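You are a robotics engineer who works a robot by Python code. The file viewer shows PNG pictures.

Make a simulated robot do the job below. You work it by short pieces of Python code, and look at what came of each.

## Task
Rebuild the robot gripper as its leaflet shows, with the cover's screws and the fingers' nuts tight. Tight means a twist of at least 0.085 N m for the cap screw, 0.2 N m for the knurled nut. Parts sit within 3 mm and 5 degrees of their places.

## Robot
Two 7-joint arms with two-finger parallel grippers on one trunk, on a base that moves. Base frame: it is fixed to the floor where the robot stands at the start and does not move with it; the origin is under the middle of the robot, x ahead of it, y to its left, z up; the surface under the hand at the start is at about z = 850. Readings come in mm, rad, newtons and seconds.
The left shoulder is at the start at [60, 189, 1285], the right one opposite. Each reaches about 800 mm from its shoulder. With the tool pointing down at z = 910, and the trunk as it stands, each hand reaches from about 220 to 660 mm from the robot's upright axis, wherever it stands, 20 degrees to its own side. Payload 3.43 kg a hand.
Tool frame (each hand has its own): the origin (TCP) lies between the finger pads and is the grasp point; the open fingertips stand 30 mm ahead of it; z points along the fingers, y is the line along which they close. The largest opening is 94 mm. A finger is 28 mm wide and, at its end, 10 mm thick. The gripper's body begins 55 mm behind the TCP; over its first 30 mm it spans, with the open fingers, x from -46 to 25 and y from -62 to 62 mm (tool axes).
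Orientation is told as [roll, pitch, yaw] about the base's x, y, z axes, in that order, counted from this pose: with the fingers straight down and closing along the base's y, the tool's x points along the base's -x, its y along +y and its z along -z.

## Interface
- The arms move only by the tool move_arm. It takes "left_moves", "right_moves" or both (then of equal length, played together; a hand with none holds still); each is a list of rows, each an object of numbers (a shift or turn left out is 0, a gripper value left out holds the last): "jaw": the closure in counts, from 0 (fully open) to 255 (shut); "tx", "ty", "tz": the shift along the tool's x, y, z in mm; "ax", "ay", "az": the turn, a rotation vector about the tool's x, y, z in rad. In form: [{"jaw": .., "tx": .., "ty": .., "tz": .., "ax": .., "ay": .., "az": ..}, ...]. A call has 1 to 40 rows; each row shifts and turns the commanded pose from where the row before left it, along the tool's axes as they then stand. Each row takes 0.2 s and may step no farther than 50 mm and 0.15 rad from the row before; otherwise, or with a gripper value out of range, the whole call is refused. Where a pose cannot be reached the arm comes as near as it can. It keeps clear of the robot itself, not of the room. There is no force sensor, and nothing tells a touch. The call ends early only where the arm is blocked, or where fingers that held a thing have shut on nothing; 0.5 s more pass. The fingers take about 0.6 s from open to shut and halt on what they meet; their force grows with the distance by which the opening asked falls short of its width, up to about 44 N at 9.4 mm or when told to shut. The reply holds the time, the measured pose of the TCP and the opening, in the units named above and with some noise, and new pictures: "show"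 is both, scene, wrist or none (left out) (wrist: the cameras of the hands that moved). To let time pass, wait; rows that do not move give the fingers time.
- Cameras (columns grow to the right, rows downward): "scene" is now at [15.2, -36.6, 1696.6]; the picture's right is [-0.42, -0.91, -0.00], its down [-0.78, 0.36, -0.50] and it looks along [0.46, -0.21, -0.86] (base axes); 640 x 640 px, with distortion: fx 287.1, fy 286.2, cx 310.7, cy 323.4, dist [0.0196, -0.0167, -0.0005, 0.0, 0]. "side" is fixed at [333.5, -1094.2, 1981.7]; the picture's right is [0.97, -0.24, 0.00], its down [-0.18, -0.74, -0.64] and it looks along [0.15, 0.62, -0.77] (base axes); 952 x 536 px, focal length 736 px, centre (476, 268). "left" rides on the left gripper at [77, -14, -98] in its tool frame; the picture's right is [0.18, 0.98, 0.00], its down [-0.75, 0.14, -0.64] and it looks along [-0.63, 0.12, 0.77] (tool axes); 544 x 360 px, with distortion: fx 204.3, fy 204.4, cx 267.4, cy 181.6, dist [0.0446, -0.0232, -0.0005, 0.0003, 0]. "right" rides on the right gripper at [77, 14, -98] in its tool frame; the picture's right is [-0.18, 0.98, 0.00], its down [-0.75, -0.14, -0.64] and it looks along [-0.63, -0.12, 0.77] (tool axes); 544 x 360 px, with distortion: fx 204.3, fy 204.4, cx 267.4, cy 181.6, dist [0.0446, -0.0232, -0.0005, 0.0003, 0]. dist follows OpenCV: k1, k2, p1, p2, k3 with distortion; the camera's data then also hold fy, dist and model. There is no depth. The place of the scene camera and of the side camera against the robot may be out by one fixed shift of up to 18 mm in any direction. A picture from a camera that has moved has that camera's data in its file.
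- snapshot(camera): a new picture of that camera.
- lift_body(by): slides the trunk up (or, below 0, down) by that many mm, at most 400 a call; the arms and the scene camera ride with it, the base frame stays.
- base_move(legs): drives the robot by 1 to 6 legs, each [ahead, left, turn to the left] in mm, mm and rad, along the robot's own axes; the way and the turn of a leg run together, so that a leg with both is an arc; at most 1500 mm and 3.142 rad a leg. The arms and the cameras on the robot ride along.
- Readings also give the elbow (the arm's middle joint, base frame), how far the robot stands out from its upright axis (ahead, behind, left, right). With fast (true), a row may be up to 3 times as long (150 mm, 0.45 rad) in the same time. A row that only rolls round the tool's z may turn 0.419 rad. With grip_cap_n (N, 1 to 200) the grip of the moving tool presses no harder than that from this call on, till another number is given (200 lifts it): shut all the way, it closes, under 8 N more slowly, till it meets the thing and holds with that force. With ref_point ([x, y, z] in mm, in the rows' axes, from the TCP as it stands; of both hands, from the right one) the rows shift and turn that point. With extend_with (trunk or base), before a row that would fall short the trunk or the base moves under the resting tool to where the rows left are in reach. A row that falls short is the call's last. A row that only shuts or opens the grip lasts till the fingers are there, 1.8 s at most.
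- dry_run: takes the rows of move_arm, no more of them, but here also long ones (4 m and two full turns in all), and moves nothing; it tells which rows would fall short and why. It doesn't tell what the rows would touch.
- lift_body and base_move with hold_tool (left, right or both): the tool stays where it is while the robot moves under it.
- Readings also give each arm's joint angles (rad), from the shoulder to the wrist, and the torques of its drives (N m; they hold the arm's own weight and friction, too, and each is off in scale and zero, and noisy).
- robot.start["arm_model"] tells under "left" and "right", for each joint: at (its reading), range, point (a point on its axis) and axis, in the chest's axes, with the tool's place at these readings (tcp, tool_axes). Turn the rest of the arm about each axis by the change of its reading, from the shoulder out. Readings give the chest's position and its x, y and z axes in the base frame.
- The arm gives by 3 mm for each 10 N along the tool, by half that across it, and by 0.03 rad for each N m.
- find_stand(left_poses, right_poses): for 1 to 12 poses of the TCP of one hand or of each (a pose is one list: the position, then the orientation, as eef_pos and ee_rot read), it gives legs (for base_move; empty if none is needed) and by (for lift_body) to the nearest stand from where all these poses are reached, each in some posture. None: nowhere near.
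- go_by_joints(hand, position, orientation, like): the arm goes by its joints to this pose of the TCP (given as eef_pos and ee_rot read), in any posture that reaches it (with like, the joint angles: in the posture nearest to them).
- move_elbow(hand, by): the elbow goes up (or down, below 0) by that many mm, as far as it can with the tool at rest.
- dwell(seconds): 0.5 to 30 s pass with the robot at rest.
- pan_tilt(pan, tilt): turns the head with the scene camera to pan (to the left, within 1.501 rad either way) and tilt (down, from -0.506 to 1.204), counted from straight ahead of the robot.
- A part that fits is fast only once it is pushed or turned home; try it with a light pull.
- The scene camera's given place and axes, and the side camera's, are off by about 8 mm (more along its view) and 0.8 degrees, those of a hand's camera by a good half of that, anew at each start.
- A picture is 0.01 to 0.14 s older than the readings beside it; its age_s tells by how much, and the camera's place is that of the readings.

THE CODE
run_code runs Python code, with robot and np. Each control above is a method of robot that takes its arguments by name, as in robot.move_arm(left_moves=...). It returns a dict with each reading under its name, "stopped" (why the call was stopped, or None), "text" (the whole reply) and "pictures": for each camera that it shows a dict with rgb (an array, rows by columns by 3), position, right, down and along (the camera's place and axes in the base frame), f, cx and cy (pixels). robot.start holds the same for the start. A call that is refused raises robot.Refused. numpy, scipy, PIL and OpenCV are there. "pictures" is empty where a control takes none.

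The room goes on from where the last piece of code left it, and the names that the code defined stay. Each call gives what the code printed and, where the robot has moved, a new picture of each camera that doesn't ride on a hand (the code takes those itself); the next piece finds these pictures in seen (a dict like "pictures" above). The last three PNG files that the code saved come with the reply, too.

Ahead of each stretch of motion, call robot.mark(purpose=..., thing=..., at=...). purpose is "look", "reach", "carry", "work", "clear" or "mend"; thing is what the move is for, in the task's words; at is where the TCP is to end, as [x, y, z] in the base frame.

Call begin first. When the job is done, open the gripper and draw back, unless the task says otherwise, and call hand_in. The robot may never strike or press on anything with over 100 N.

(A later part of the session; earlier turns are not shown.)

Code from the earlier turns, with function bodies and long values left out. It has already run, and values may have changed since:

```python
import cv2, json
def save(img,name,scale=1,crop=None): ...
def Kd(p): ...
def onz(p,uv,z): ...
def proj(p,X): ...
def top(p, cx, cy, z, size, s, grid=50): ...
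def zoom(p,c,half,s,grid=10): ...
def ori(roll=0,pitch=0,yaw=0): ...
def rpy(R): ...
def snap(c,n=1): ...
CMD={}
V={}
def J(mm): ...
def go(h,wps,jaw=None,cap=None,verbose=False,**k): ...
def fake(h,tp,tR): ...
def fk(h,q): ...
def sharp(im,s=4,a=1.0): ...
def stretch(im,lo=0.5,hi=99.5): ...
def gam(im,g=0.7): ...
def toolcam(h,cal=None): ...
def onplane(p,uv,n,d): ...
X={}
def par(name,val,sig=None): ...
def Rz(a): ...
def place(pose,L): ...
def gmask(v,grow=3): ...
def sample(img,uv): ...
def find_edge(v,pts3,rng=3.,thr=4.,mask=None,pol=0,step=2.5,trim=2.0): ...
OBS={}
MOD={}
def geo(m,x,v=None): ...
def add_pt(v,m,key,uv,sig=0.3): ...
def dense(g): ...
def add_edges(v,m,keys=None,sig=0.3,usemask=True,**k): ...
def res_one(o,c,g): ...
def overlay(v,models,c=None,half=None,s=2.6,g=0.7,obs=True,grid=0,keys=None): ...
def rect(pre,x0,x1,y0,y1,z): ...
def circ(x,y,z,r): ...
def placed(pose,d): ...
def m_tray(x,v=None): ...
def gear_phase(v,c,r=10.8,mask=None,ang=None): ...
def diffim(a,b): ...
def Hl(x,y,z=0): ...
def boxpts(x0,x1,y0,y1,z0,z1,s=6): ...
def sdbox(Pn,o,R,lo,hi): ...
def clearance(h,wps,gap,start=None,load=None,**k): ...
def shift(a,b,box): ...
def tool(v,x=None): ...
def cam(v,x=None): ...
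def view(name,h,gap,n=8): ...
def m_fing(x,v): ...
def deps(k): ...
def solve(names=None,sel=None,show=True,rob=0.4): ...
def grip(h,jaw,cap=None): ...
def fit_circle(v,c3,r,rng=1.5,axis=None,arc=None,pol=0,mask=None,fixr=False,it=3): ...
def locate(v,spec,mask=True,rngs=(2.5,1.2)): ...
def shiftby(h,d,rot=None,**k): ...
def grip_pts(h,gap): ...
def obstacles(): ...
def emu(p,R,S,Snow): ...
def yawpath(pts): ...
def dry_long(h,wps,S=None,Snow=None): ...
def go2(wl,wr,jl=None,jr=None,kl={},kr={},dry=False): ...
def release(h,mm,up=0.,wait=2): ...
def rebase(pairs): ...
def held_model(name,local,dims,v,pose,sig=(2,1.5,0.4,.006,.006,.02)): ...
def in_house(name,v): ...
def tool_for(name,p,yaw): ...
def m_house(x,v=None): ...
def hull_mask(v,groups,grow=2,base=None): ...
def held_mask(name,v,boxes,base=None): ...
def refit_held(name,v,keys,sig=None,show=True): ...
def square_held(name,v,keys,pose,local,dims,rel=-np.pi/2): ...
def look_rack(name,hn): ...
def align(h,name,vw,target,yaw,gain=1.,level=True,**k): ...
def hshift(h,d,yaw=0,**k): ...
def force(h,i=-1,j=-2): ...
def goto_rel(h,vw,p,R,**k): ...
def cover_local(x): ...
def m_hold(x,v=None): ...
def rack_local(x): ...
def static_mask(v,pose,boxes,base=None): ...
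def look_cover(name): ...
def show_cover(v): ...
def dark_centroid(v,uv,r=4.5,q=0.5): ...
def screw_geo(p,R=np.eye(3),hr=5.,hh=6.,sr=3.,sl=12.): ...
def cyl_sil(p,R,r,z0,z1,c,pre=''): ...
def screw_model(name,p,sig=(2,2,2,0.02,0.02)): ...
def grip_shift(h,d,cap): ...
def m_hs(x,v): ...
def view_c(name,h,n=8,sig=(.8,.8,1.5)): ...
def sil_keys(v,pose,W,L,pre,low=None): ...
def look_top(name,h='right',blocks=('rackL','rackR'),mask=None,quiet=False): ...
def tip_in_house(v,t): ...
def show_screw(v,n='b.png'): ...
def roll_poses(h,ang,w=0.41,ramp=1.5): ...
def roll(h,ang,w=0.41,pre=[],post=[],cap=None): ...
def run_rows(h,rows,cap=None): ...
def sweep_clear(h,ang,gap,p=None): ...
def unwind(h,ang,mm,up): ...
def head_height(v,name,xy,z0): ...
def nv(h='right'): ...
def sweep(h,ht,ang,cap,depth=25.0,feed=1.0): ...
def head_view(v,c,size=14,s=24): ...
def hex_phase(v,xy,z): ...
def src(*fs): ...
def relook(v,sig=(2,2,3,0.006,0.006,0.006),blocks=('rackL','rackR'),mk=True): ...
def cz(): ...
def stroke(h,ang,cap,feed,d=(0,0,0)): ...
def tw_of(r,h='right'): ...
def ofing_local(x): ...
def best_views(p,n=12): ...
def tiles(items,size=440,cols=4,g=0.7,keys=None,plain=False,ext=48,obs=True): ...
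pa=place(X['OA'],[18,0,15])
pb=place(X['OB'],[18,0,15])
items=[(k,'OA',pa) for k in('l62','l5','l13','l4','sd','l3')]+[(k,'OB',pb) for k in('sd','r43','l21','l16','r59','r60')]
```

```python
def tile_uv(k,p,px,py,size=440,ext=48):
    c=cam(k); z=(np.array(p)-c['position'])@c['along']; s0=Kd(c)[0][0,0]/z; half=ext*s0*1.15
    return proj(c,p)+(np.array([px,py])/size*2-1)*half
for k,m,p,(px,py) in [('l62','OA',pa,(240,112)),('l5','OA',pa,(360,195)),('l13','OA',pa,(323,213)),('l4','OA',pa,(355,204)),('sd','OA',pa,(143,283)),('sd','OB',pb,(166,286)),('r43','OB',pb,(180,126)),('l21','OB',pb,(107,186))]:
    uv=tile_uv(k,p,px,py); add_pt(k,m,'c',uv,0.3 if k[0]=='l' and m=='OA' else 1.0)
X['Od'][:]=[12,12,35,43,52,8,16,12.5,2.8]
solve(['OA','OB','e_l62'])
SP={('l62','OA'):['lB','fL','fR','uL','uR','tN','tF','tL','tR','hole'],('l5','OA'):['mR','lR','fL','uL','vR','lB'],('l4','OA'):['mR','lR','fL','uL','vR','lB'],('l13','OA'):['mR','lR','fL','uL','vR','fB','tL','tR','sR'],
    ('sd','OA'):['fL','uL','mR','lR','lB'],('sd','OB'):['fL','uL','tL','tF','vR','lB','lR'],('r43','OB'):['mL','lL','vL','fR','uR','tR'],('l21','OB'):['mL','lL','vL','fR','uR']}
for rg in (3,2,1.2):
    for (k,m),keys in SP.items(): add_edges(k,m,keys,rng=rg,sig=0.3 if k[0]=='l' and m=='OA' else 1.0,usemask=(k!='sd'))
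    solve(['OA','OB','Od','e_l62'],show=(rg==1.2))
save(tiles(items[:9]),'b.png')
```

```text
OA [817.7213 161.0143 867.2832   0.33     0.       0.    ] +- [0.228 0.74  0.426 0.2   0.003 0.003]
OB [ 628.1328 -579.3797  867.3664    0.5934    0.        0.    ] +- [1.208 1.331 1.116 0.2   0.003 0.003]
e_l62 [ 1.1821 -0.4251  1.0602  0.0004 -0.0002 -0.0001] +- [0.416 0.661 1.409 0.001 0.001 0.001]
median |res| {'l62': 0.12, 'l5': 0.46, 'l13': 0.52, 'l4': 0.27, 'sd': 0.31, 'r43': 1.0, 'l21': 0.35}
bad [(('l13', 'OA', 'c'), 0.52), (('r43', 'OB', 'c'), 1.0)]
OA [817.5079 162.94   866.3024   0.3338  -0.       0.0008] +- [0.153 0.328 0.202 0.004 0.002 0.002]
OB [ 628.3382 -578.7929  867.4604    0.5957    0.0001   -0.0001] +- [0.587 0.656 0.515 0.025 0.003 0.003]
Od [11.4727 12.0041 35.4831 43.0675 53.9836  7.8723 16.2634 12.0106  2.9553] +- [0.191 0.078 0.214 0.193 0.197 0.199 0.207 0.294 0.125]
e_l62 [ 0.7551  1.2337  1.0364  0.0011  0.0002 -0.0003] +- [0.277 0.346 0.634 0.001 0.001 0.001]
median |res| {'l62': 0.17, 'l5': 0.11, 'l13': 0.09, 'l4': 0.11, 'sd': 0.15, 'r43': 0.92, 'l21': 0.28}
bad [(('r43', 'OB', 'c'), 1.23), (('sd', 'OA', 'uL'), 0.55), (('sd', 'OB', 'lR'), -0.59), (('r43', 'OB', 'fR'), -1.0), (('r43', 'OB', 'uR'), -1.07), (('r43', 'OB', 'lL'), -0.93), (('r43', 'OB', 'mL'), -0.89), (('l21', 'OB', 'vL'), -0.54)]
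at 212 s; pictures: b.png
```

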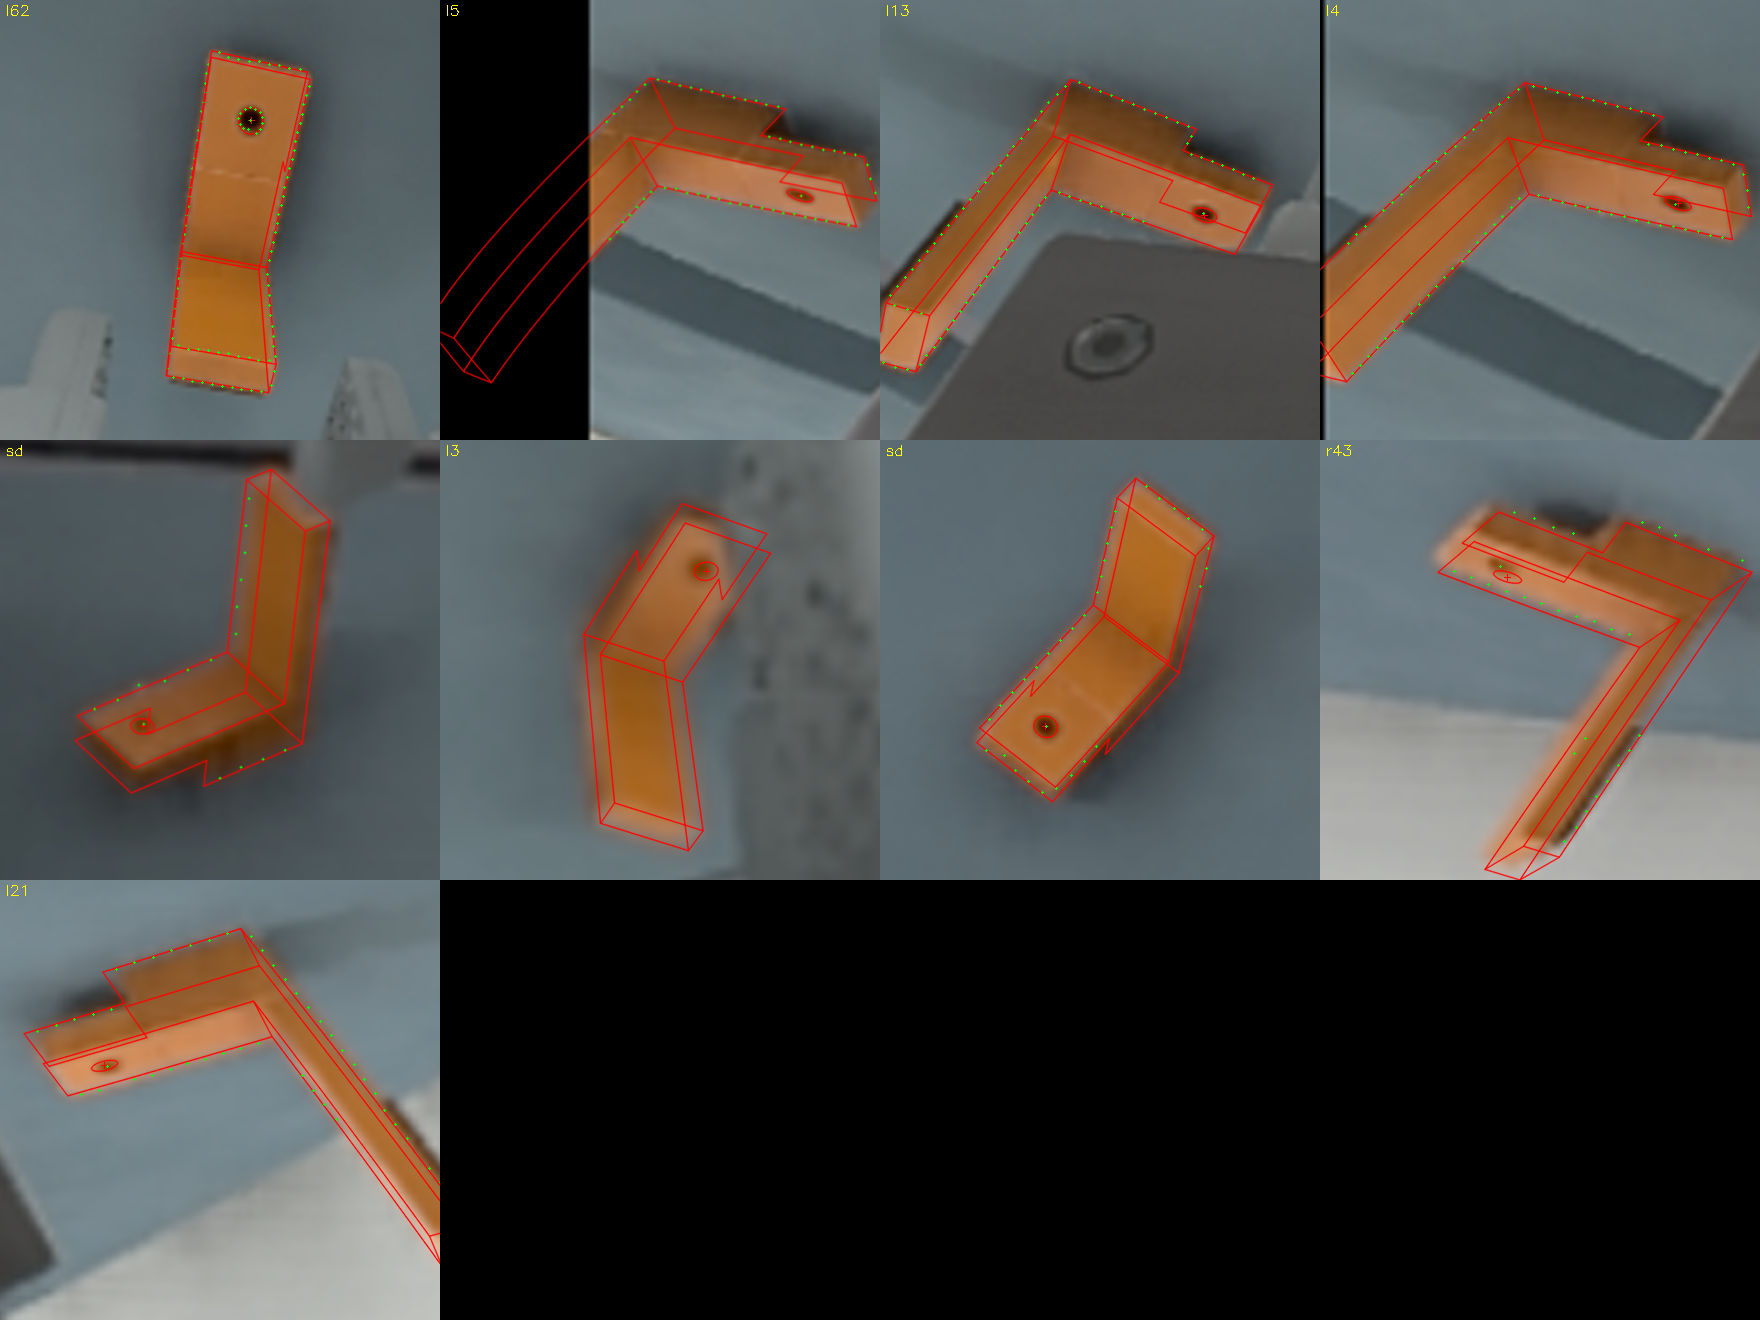

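```python
na=np.array([346,72,860.]); nb=np.array([693,-454.5,860.])
print(best_views(na,14)); print(best_views(nb,14))
ka=[k for _,k,_ in best_views(na,40)]; kb=[k for _,k,_ in best_views(nb,40)]
itemsN=[(k,[],na) for k in ['r59','r58','r57','r47','r54','lf1','l12','sd']]+[(k,[],nb) for k in ['sd']+kb[:3]]
save(tiles(itemsN,plain=True,ext=22),'a.png')
```

```text
[(np.float64(0.93), 'r40', [-30, -299, 190]), (np.float64(0.92), 'r49', [74, -271, 192]), (np.float64(0.89), 'r59', [-88, -270, 190]), (np.float64(0.85), 'r58', [-85, -275, 191]), (np.float64(0.84), 'r42', [-27, -308, 191]), (np.float64(0.79), 'r38', [129, -290, 190]), (np.float64(0.78), 'r36', [129, -290, 190]), (np.float64(0.78), 'r34', [130, -291, 191]), (np.float64(0.78), 'r32', [129, -290, 192]), (np.float64(0.78), 'r30', [128, -290, 193]), (np.float64(0.71), 'r53', [63, -303, 192]), (np.float64(0.71), 'r52', [61, -303, 191]), (np.float64(0.71), 'r51', [61, -303, 192]), (np.float64(0.71), 'r50', [62, -302, 193])]
[(np.float64(0.89), 'r45', [-245, 223, 137]), (np.float64(0.86), 'r44', [-245, 223, 149]), (np.float64(0.82), 'r24', [-264, 166, 135]), (np.float64(0.82), 'r23', [-264, 166, 136]), (np.float64(0.8), 'r22', [-263, 167, 148]), (np.float64(0.69), 'l21', [-334, 282, 183]), (np.float64(0.69), 'l20', [-334, 282, 183]), (np.float64(0.68), 'l18', [-332, 282, 197]), (np.float64(0.67), 'l19', [-334, 282, 195]), (np.float64(0.67), 'l17', [-333, 282, 199]), (np.float64(0.66), 'r42', [-374, 218, 191]), (np.float64(0.66), 'l16', [-332, 282, 204]), (np.float64(0.61), 'r40', [-377, 228, 190]), (np.float64(0.56), 'side4', [-356, -646, 1116])]
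at 212 s; pictures: a.png
```

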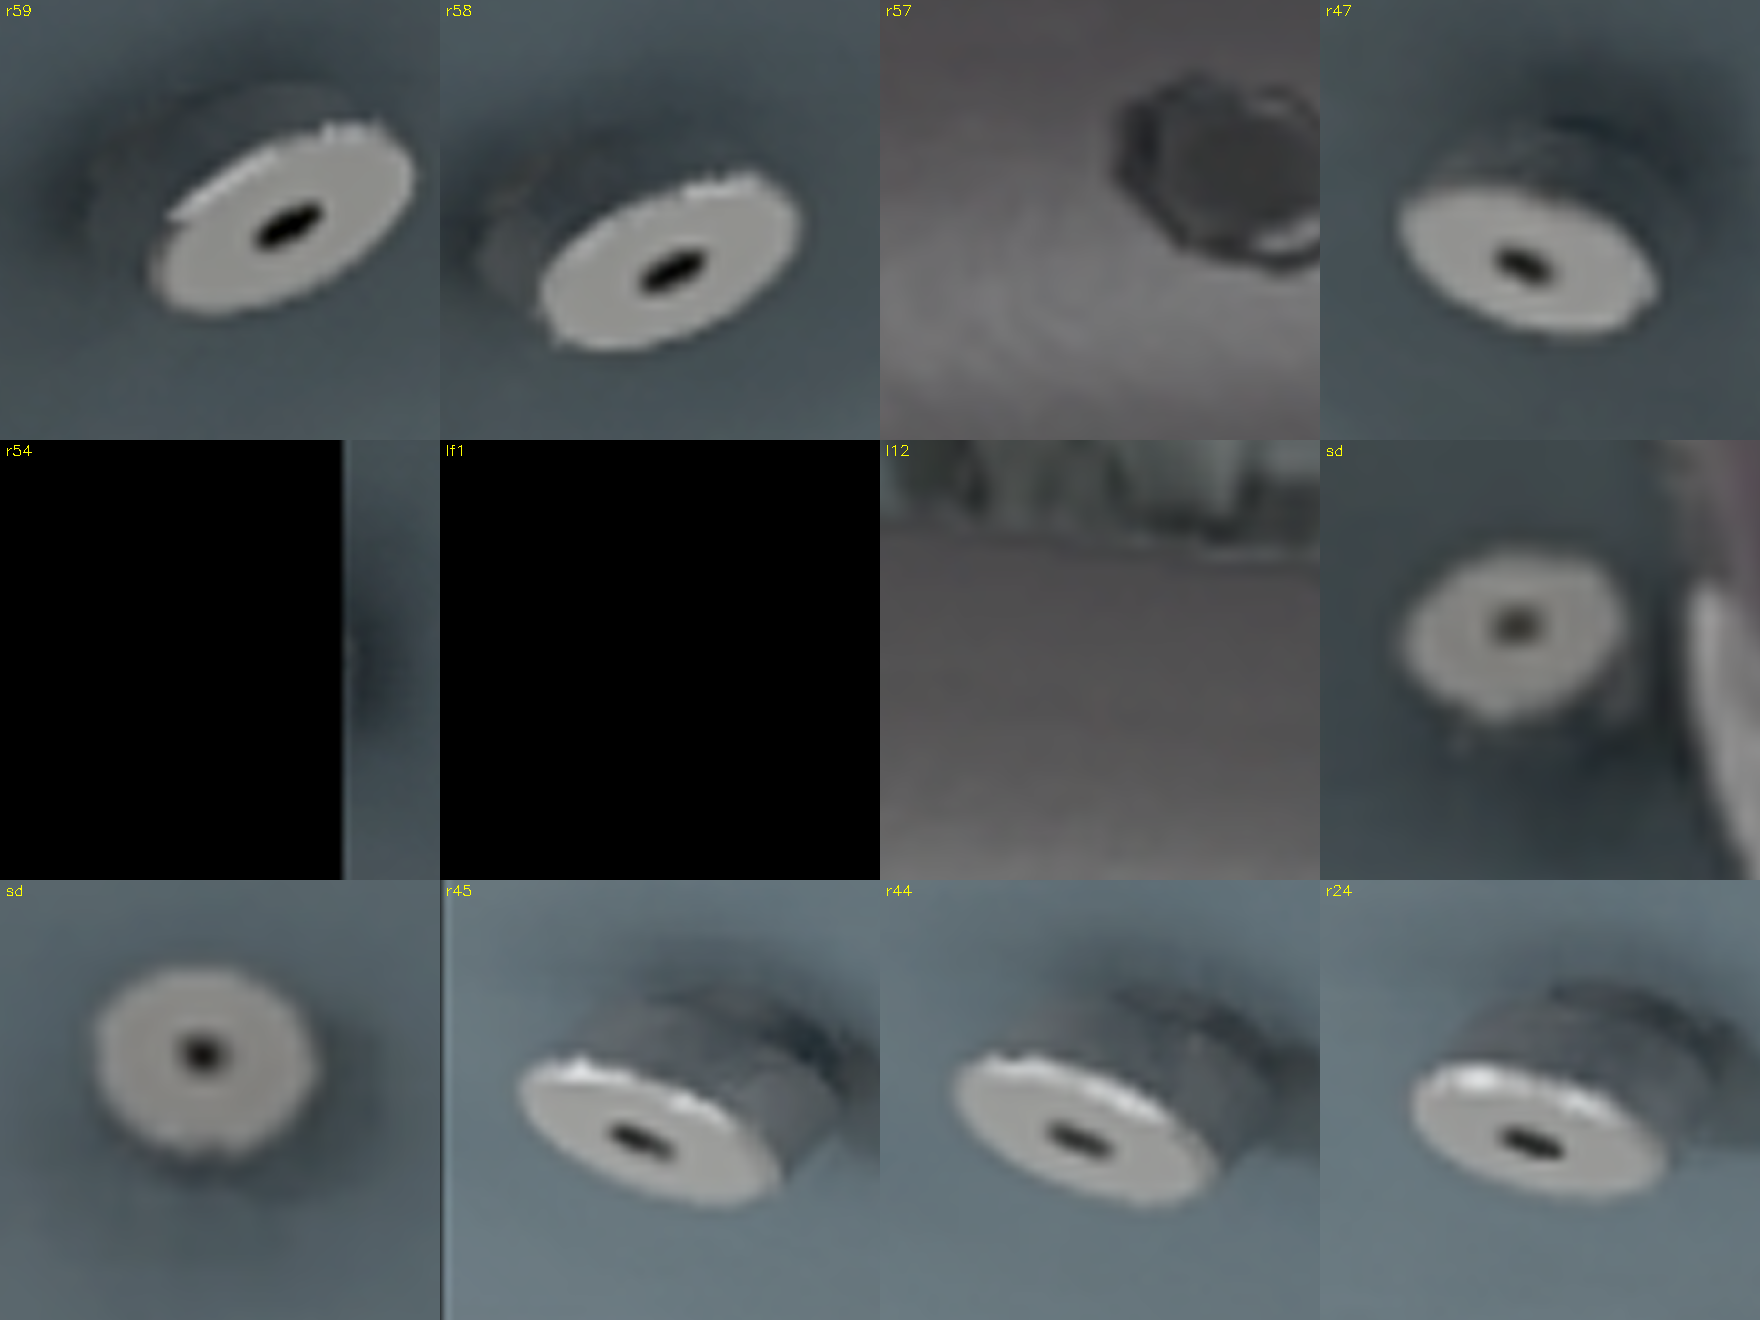

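```python
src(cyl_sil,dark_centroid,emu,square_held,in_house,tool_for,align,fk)
par('Nd',[12.5,10,2.7],[2,3,0.5])
def nut_model(name,p,sig=(6,6,4,0.002,0.002)):
    par(name,list(p)+[0,0],sig)
    def f(x,v):
        q=x[name]; R=cv2.Rodrigues(np.array([q[3],q[4],0.]))[0]; r,hh,rh=x['Nd']; c=cam(v,x)['position']
        return {**cyl_sil(q[:3],R,r,-hh,0,c),'hole':circ(0,0,0,rh)@R.T+q[:3],'c':q[:3]}
    MOD[name]=(f,[name,'Nd'],True)
nut_model('NA',[346,72,864]); nut_model('NB',[693,-454.5,864])
for k,m,p,(px,py) in [('r59','NA',na,(288,226)),('r58','NA',na,(234,271)),('r47','NA',na,(204,266)),('sd','NA',na,(197,186)),('sd','NB',nb,(202,175)),('r45','NB',nb,(201,262)),('r44','NB',nb,(200,261)),('r24','NB',nb,(212,264))]:
    uv=tile_uv(k,p,px,py,ext=22); add_pt(k,m,'c',uv,0.6)
solve(['NA','NB'])
for rg in (2.5,1.5):
    for k,m in [('r59','NA'),('r58','NA'),('r47','NA'),('r49','NA'),('r40','NA'),('sd','NA'),('sd','NB'),('r45','NB'),('r44','NB'),('r24','NB'),('l21','NB')]: add_edges(k,m,['far'],rng=rg,sig=0.6,usemask=(k!='sd'))
    solve(['NA','NB','Nd'],show=rg==1.5)
save(tiles([(k,'NA',na) for k in ['r59','r58','r47','r49','r40','sd']]+[(k,'NB',nb) for k in ['sd','r45','r44','r24','l21']],ext=22),'a.png')
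```

```text
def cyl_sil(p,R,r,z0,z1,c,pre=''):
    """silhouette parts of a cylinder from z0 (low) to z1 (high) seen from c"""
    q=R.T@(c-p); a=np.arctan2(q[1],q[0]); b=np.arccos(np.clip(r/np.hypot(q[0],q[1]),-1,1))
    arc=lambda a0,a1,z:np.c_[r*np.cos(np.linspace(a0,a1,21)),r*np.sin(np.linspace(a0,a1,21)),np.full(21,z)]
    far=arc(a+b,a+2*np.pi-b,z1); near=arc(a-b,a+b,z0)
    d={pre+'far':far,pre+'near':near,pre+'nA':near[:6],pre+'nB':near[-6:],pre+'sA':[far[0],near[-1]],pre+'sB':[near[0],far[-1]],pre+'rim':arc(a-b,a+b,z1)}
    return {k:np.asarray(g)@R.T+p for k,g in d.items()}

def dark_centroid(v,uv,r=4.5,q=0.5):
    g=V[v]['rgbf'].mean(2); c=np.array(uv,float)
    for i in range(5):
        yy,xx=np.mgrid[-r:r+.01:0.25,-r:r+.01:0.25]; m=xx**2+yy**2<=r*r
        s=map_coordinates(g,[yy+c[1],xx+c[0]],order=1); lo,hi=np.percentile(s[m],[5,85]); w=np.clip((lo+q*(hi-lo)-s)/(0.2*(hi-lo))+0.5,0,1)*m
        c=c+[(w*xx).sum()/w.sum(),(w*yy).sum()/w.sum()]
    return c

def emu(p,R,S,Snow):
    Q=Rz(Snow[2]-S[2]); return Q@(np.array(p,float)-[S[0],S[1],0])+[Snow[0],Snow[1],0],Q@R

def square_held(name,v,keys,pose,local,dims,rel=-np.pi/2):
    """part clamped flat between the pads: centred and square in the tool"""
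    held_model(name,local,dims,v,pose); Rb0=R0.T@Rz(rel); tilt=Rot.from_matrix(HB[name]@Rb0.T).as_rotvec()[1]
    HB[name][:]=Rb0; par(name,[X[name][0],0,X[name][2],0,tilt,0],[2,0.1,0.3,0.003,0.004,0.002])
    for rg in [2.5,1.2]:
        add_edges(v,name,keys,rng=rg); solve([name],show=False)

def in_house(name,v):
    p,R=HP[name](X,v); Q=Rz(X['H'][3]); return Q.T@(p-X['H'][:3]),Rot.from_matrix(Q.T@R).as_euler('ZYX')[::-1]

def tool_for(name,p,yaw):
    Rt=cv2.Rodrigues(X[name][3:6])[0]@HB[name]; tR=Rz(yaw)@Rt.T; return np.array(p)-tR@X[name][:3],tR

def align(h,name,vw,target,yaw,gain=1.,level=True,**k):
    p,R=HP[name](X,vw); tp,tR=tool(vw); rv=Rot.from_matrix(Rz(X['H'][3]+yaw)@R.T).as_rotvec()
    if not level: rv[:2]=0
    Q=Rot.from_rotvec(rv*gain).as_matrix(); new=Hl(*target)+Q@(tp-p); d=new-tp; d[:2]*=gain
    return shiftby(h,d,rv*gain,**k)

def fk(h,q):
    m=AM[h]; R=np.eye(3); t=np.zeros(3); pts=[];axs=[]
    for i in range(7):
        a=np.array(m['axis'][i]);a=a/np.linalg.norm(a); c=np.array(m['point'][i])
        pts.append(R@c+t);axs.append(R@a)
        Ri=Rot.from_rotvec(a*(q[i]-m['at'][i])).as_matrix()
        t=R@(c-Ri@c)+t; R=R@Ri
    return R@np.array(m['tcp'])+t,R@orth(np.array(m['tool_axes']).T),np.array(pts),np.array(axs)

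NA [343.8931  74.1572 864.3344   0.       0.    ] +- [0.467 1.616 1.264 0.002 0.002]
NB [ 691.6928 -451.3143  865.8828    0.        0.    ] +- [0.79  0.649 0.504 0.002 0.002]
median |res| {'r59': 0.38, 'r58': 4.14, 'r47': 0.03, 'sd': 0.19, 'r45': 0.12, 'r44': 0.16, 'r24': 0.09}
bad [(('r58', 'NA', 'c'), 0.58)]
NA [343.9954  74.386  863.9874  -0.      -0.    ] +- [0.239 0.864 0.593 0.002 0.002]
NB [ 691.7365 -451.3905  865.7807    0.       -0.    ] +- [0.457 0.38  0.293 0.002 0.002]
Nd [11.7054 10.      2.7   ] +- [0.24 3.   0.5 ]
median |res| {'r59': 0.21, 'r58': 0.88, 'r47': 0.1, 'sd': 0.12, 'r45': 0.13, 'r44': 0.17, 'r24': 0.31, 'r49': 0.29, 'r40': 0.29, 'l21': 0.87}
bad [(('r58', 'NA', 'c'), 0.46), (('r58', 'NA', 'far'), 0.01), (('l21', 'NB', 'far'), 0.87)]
at 212 s; pictures: a.png
```

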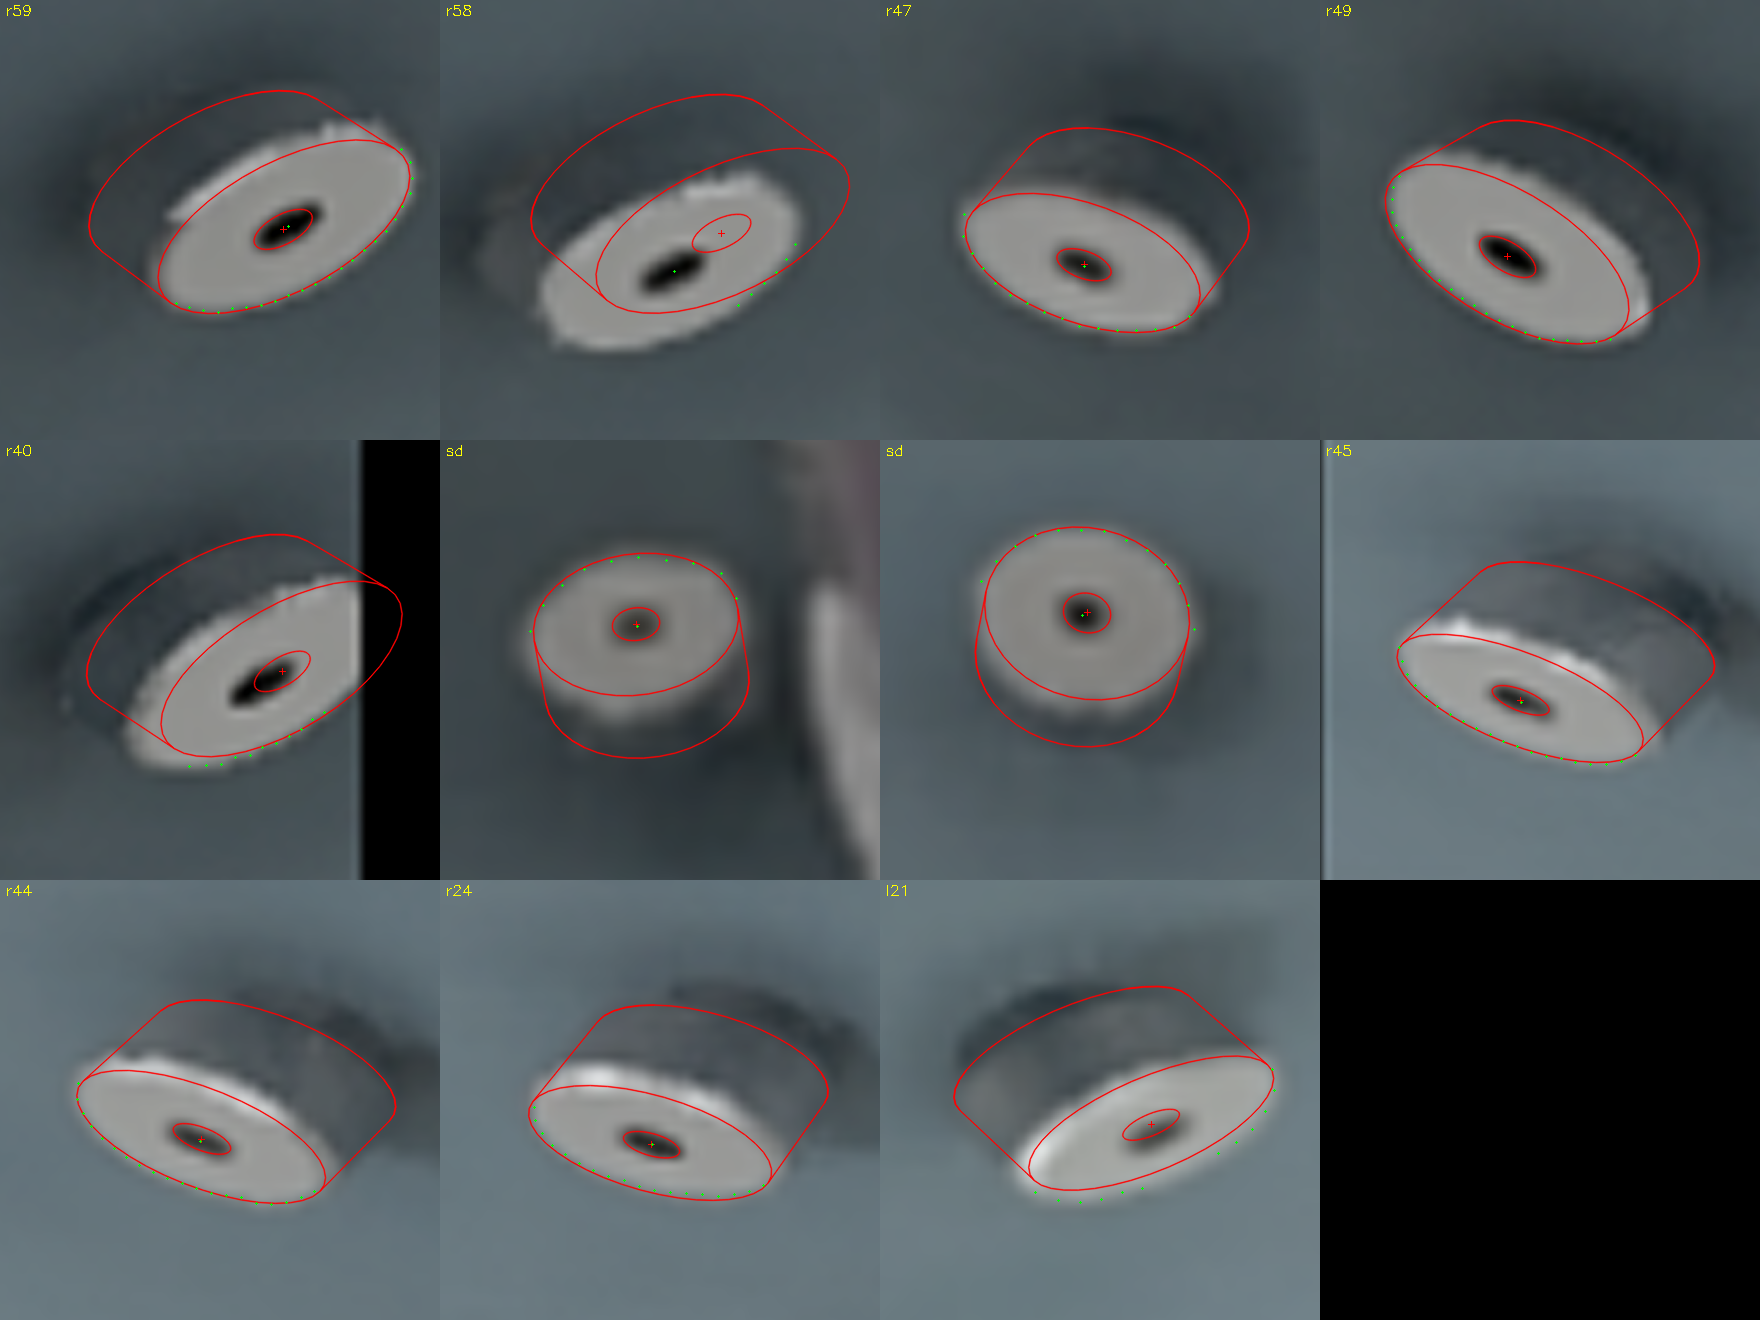

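```python
V['sc5']=snap('scene',6); V['sd5']=snap('side',6)
c=cam('sc5'); print('table corners',onz(c,[(418,297),(272,219)],850), 'next table',onz(c,[(429,290)],850))
print(robot.start['stands out'], robot.start['text'][:1500])
save(np.hstack([top(cam('sd5'),200,-300,0,1400,0.6,200),top(cam('sc5'),200,-300,0,1400,0.6,200)]),'a.png')
save(np.hstack([top(cam('sd5'),400,-300,850,1200,0.7,100),top(cam('sc5'),400,-300,850,1200,0.7,100)]),'b.png')
```

```text
table corners [[  -4.714 -712.922  850.   ]
 [ 666.233 -921.914  850.   ]] next table [ -38.144 -758.606  850.   ]
[403.0, 230.0, 276.0, 568.0] t: 0.0
left_eef_pos: [348.1, 29.0, 1191.7]
left_ee_rot: [0.001, -0.001, 0.001]
left_finger_gap: 93.8
left_joint angles: [-0.503, 0.236, 0.11, 2.072, 0.0, 0.724, 0.503]
left_joint torques: [-0.17, -9.11, -6.9, -3.73, 0.01, -0.05, -0.02]
left_elbow: [169.5, 129.1, 1575.0]
right_eef_pos: [228.0, -505.9, 1140.6]
right_ee_rot: [0.0, -0.001, -0.001]
right_finger_gap: 94.1
right_joint angles: [1.084, 0.311, 0.312, 1.888, 0.0, 0.632, -1.084]
right_joint torques: [-1.77, -8.27, -5.85, -2.01, 0.26, -0.04, 0.1]
right_elbow: [138.0, -339.0, 1542.4]
trunk travel left (down, up): [-857.0, 133.0]
robot x, y, heading: [-1.1, -1.7, 0.004]
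stands out: [403.0, 230.0, 276.0, 568.0]
chest position: [1.0, -0.8, 1284.2]
chest axes: [[1.0, 0.0, -0.0008], [0.0, 1.0, 0.0013], [0.0008, -0.0013, 1.0]]
head pan, tilt: [-0.436, 1.04]
at 212 s; pictures: a.png, b.png
```

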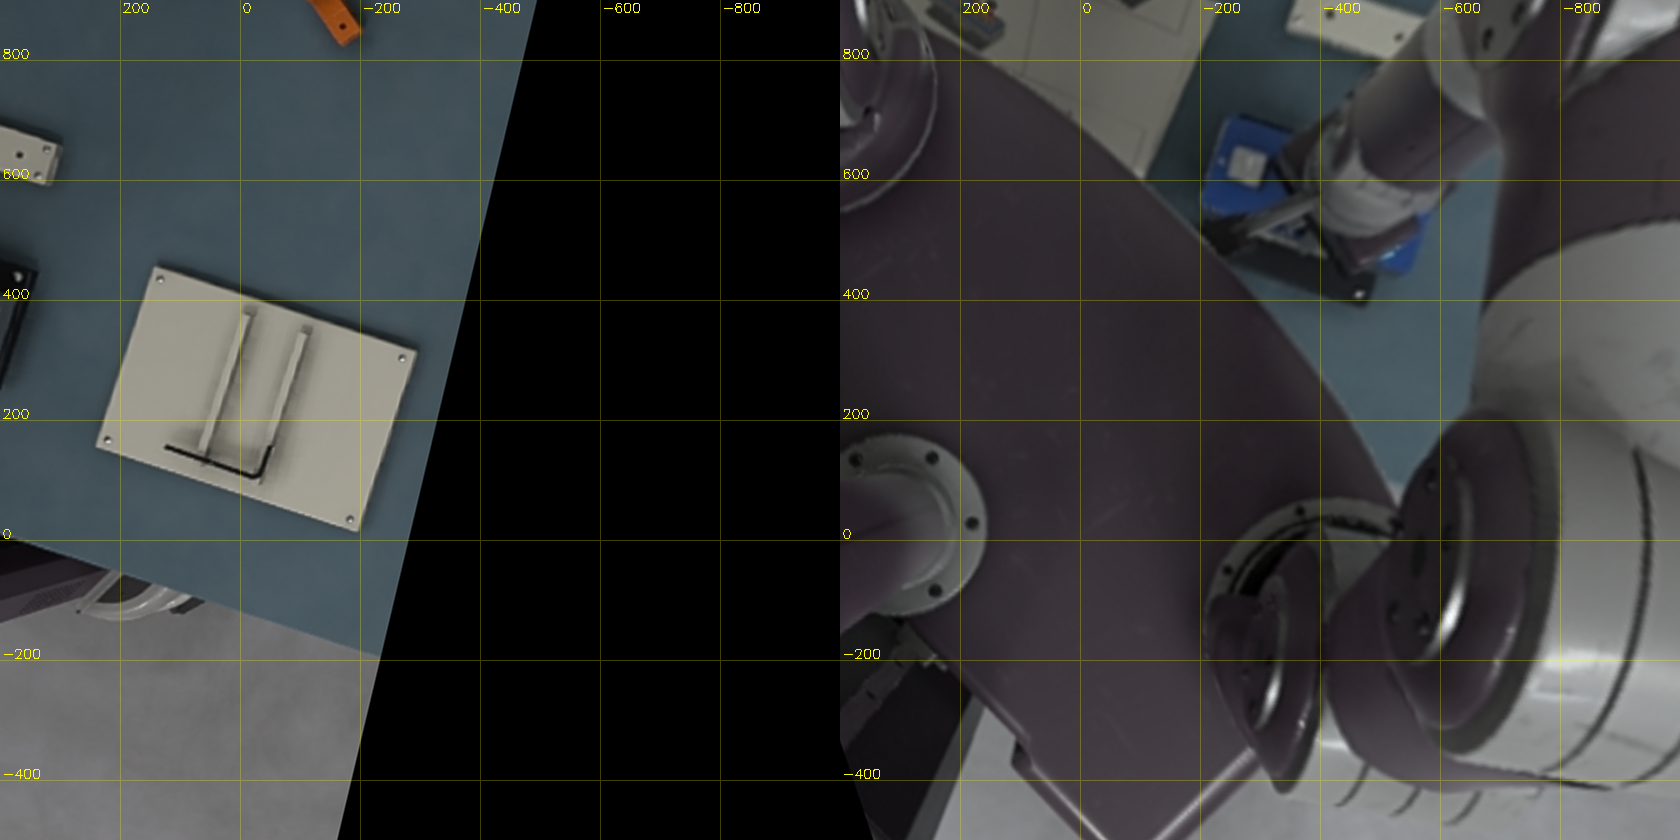

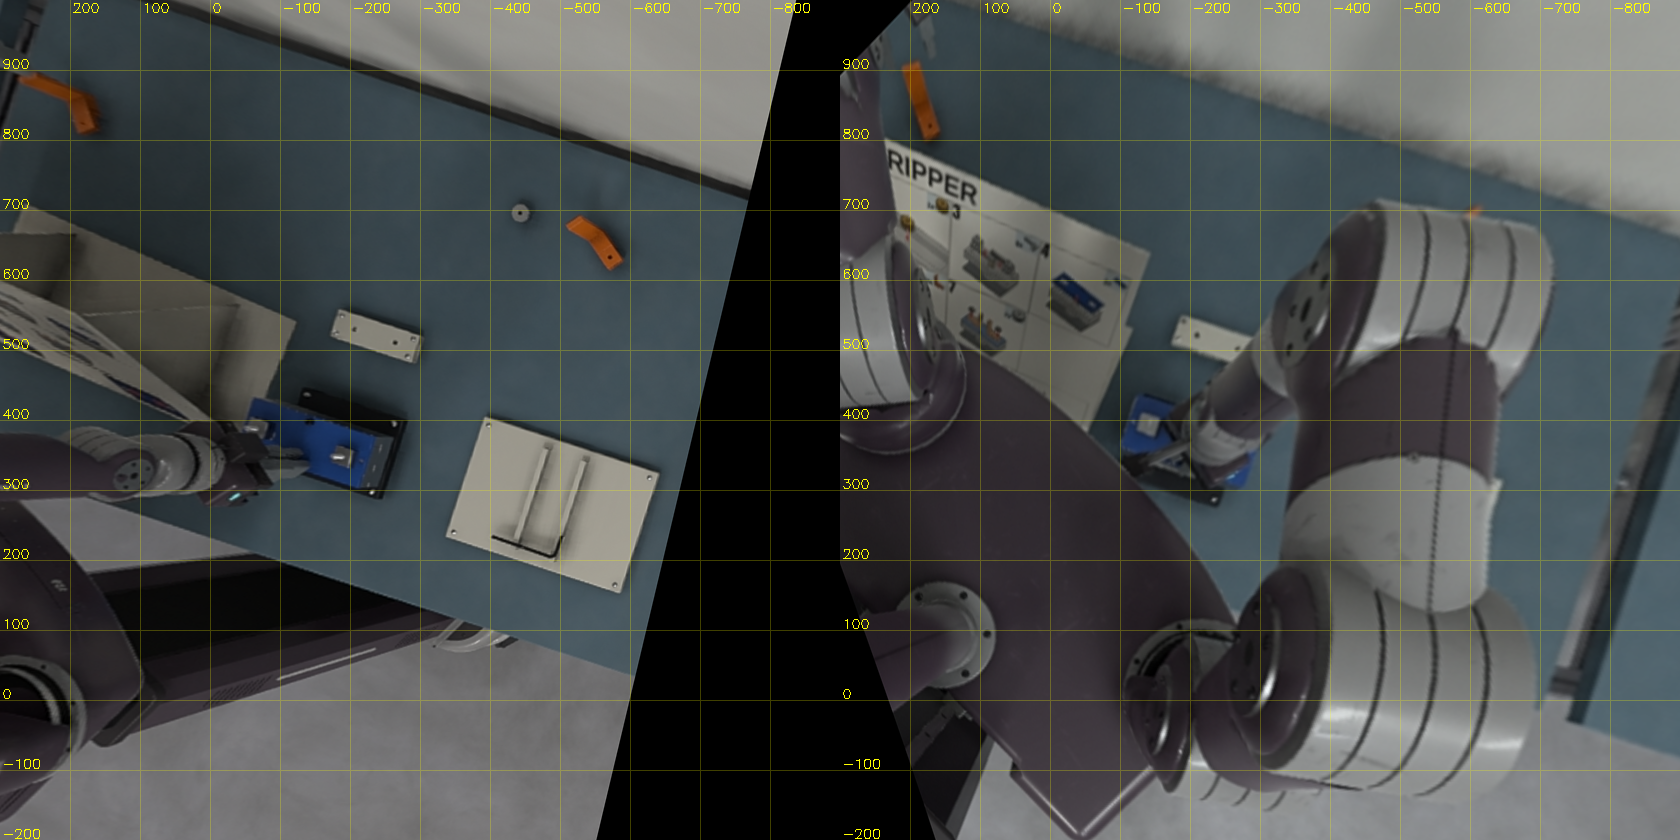

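```python
YH=X['H'][3]; S1=(175.6,36.8,-0.798); S2=(78,-290,0.22)
GX,GZ=39.0,46.0     # TCP in the finger's frame
gA=place(X['OA'],[GX,0,GZ]); gB=place(X['OB'],[GX,0,GZ]); yA=X['OA'][3]; yB=X['OB'][3]
parkR=emu([gB[0]-6,gB[1]-4,975],ori(0,0,yB),S2,S1); print(gA,gB,parkR[0],rpy(parkR[1]))
NAp=X['NA'][:3]; NBp=X['NB'][:3]
wR=yawpath([(gB+[0,0,60],yB),(gB,yB),(gB+[0,0,100],yB),(Hl(0,-21,100),YH+np.pi/2),(Hl(0,-21,67),YH+np.pi/2),(Hl(0,-21,125),YH+np.pi/2),(NBp+[0,0,100],1.26),(NBp+[0,0,20],1.26),(NBp+[0,0,120],1.5),(Hl(0,-60,90),3.8),(Hl(0,-60,60),3.8),(Hl(0,-60,60),1.8),(Hl(0,-60,60),-0.2),(Hl(0,-60,60),-2.0)])
print(dry_long('right',wR[:9],S2,S1)); print(dry_long('right',[(wR[3][0],wR[3][1])]+wR[9:],S2,S1))
wL=yawpath([(Hl(0,21,125),-0.9),(NAp+[0,0,120],0.8),(NAp+[0,0,20],0.8),(NAp+[0,0,120],1.0),(Hl(0,60,90),2.78),(Hl(0,60,60),2.78),(Hl(0,60,60),0.8),(Hl(0,60,60),-1.2),(Hl(0,60,60),-2.4)])
print(dry_long('left',wL,S2,S1))
tpl,tRl=tool('l62'); dl=gA-tpl; print('left shift',dl, yA-rpy(tRl)[2])
pl=CMD['left'][0]; pr=CMD['right'][0]
wl=[(pl+[dl[0],dl[1],-22],ori(0,0,0.332)),(pl+dl,ori(0,0,0.332))]
wr=[(pr+[0,0,35],CMD['right'][1],25),(parkR[0],parkR[1])]
print(go2(wl,wr,kl=dict(blend=10),kr=dict(blend=20),dry=True)); print(clearance('right',wr,42,blend=20))
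```

```text
[854.392 175.719 912.273] [ 660.619 -556.914  913.463] [ 247.801 -596.185  975.   ] [ 0.     0.    -0.422]
every row is in reach
every row is in reach
left hand would fall short: row 7, 8, 9 (row 7: the arm would meet the other arm; short by 0.0 mm and 0.524 rad; another posture of the arm reaches the last pose; with extend_with the robot looks for a place from which the rows are in reach)
left shift [  6.327   4.261 -64.075] 0.0012421960384108033
(13, 'every row is in reach')
{'housing': 10.9, 'tray': 87.9, 'leaflet': 85.6, 'table': 74.3, 'leafback': 176.9, 'wall': 441.4, 'cover': 5.2, 'studL': 27.6, 'blockL': 18.2, 'studR': 10.1, 'blockR': 26.6}
at 212 s; pictures: scene, side
```

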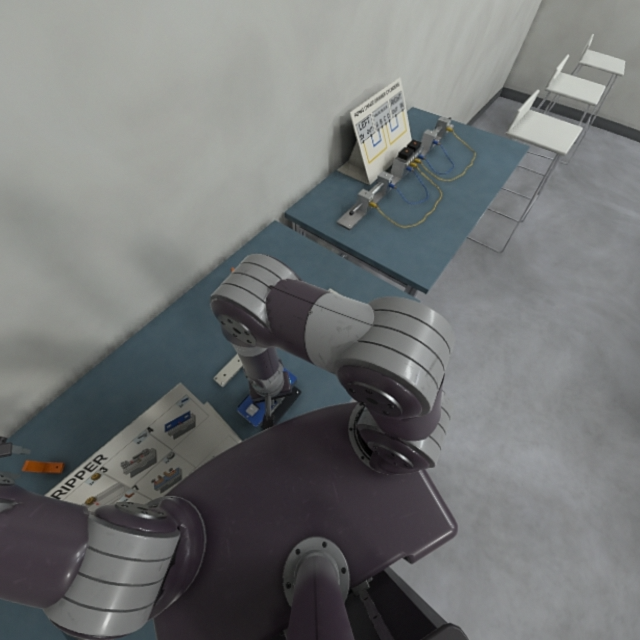

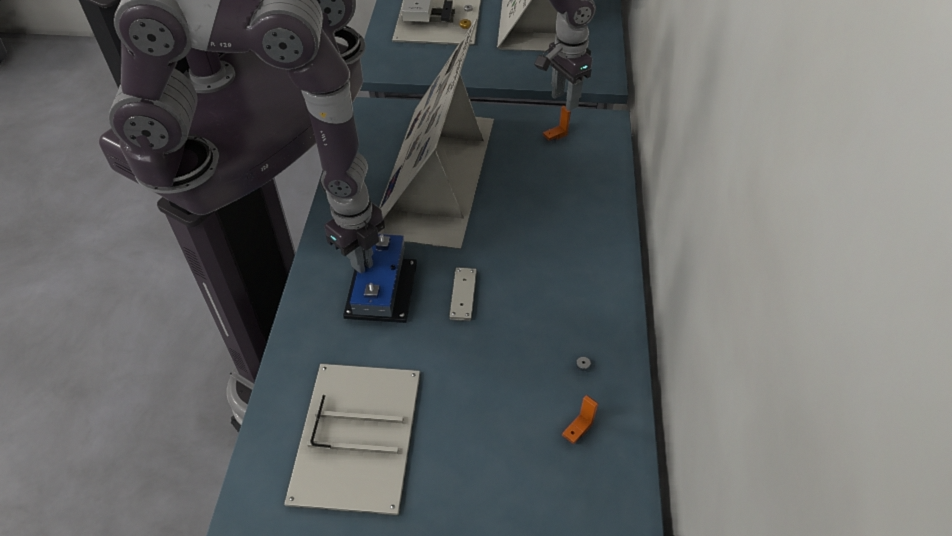

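```python
robot.mark(purpose='clear',thing='second cap screw',at=[float(a) for a in parkR[0]])
grip('right',J(42))
robot.mark(purpose='reach',thing='first finger',at=[float(a) for a in gA])
wr=[(pr+[0,0,42],CMD['right'][1],25),(parkR[0],parkR[1])]
r=go2(wl,wr,kl=dict(blend=10),kr=dict(blend=20))
v=view_c(nv('left'),'left')
KO=['lB','fL','fR','uL','uR','hole']
locate(v,{'OA':KO+['tN']})
tp,tR=tool(v); print('TCP in finger',Rz(yA).T@(tp-X['OA'][:3]), rpy(tR))
save(np.hstack([overlay(v,['OA'],(275,140),(70,90),5),zoom(gam(V[v]['rgb'],0.7),(275,140),(70,90),5,0)]),'a.png')
```

```text
right t=212.8 at [ 340.  -185.   952.6] rpy [ 0.003 -0.    -0.991] err [ 1.92 -0.34  0.49] rot [ 0.001 -0.003  0.004] gap 42.7 stopped=None
left t=215.9 at [854.4 174.2 909.1] rpy [0.001 0.001 0.331] err [-1.9   2.96 -1.8 ] rot [ 0.001  0.001 -0.001] gap 42.4 stopped=None
right t=215.9 at [ 248.7 -596.2  974.1] rpy [ 0.008 -0.004 -0.421] err [ 0.95 -0.05 -0.87] rot [ 0.005 -0.007  0.001] gap 42.7 stopped=None
  l63: true [854.65 171.42 911.39] -cmd [-1.68  0.16  0.46] rot [ 0.203  1.474 -0.738] e [ 0.22 -2.79  2.27] eef-true [-1.95  1.88 -1.29] res 0.15
TCP in finger [37.867 -4.153 45.085] [0.001 0.001 0.331]
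at 216 s; pictures: scene, side, a.png
```

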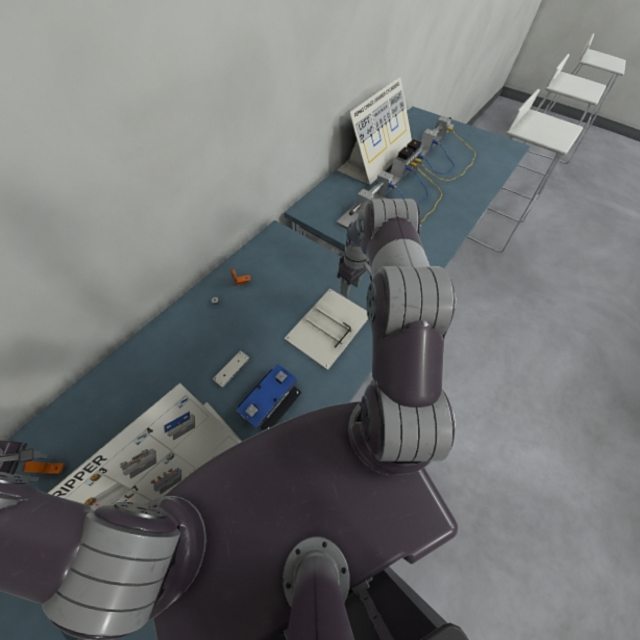

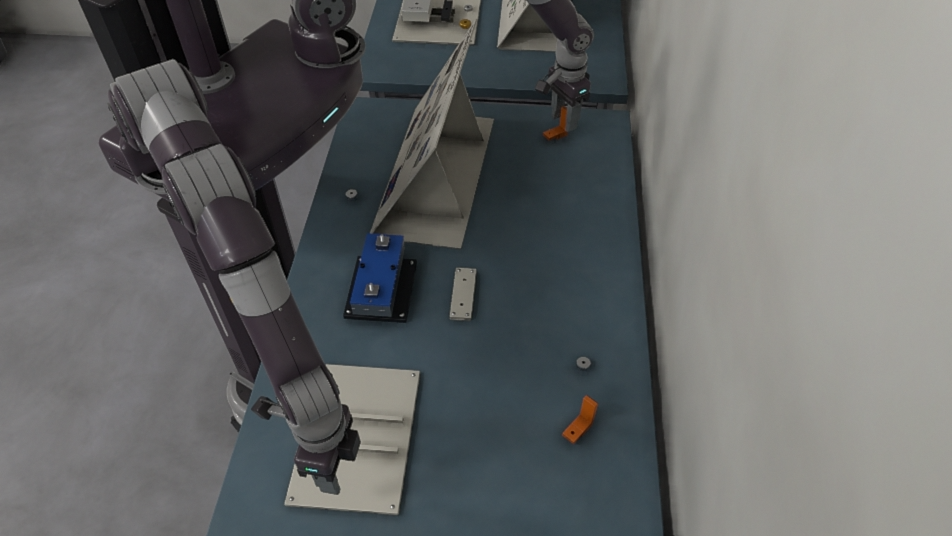

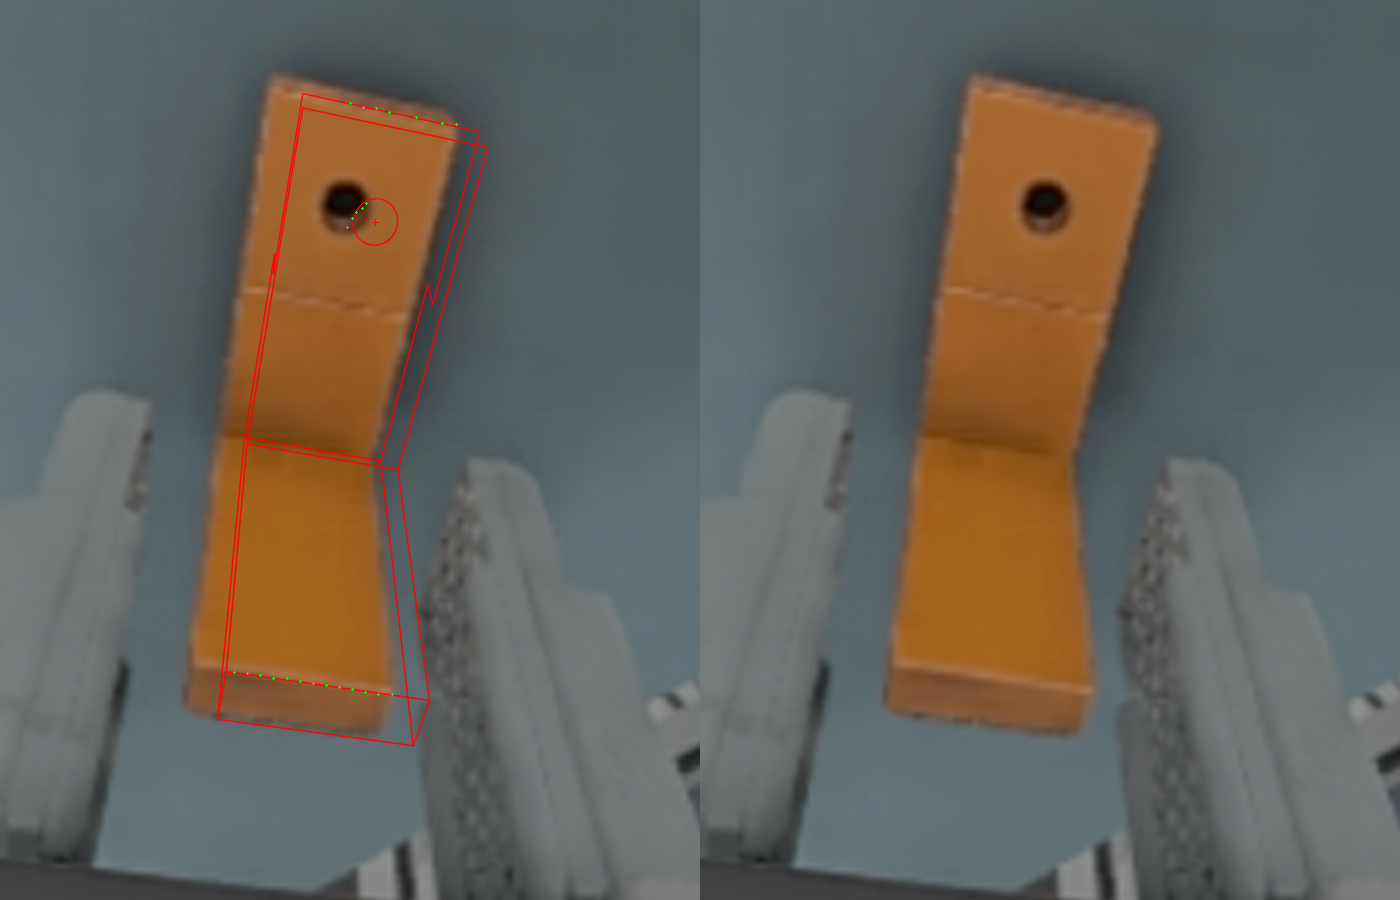

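```python
def clear_obs(v=None,m=None):
    for k in [k for k in OBS if (v is None or k[0]==v) and (m is None or k[1]==m)]: del OBS[k]
clear_obs(v); par('e_'+v,np.zeros(6),[2,2,2,.002,.002,.003])
add_pt(v,'OA','c',np.array([205,50])+np.array([345,207])/5,0.4); solve(['e_'+v],show=False)
locate(v,{'OA':['lB','fL','fR','uL','uR','tN','tL','tR','tF']})
solve(['OA','Od','e_l62','e_'+v],show=['OA','Od'])
tp,tR=tool(v); yA=X['OA'][3]; print('TCP in finger',Rz(yA).T@(tp-X['OA'][:3]), rpy(tR), tp-CMD['left'][0])
save(np.hstack([overlay(v,['OA'],(275,140),(70,90),5),zoom(gam(V[v]['rgb'],0.7),(275,140),(70,90),5,0)]),'a.png')
```

```text
l63: true [854.57 176.2  909.96] -cmd [-1.75  4.94 -0.96] rot [ 0.59   0.056 -0.496] e [0.14 1.98 0.84] eef-true [-1.87 -2.9   0.14] res 0.21
OA [817.5084 162.7828 866.4093   0.3353   0.0008   0.0016] +- [0.14  0.314 0.196 0.003 0.002 0.002]
Od [11.5626 11.9319 35.5451 43.0263 53.9544  7.9005 16.3336 12.0449  2.9628] +- [0.163 0.055 0.185 0.174 0.189 0.189 0.197 0.287 0.125]
median |res| {'l62': 0.19, 'l5': 0.12, 'l13': 0.09, 'l4': 0.12, 'sd': 0.14, 'r43': 0.91, 'l21': 0.29, 'l63': 0.14}
bad [(('r43', 'OB', 'c'), 1.23), (('l62', 'OA', 'tN'), -0.58), (('sd', 'OB', 'lR'), -0.55), (('r43', 'OB', 'fR'), -0.99), (('r43', 'OB', 'uR'), -1.02), (('r43', 'OB', 'lL'), -0.93), (('r43', 'OB', 'mL'), -0.86), (('l21', 'OB', 'vL'), -0.57), (('l63', 'OA', 'tL'), 0.66)]
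TCP in finger [39.341  0.351 43.654] [0.    0.    0.332] [-1.784  4.8   -0.861]
at 216 s; pictures: a.png
```

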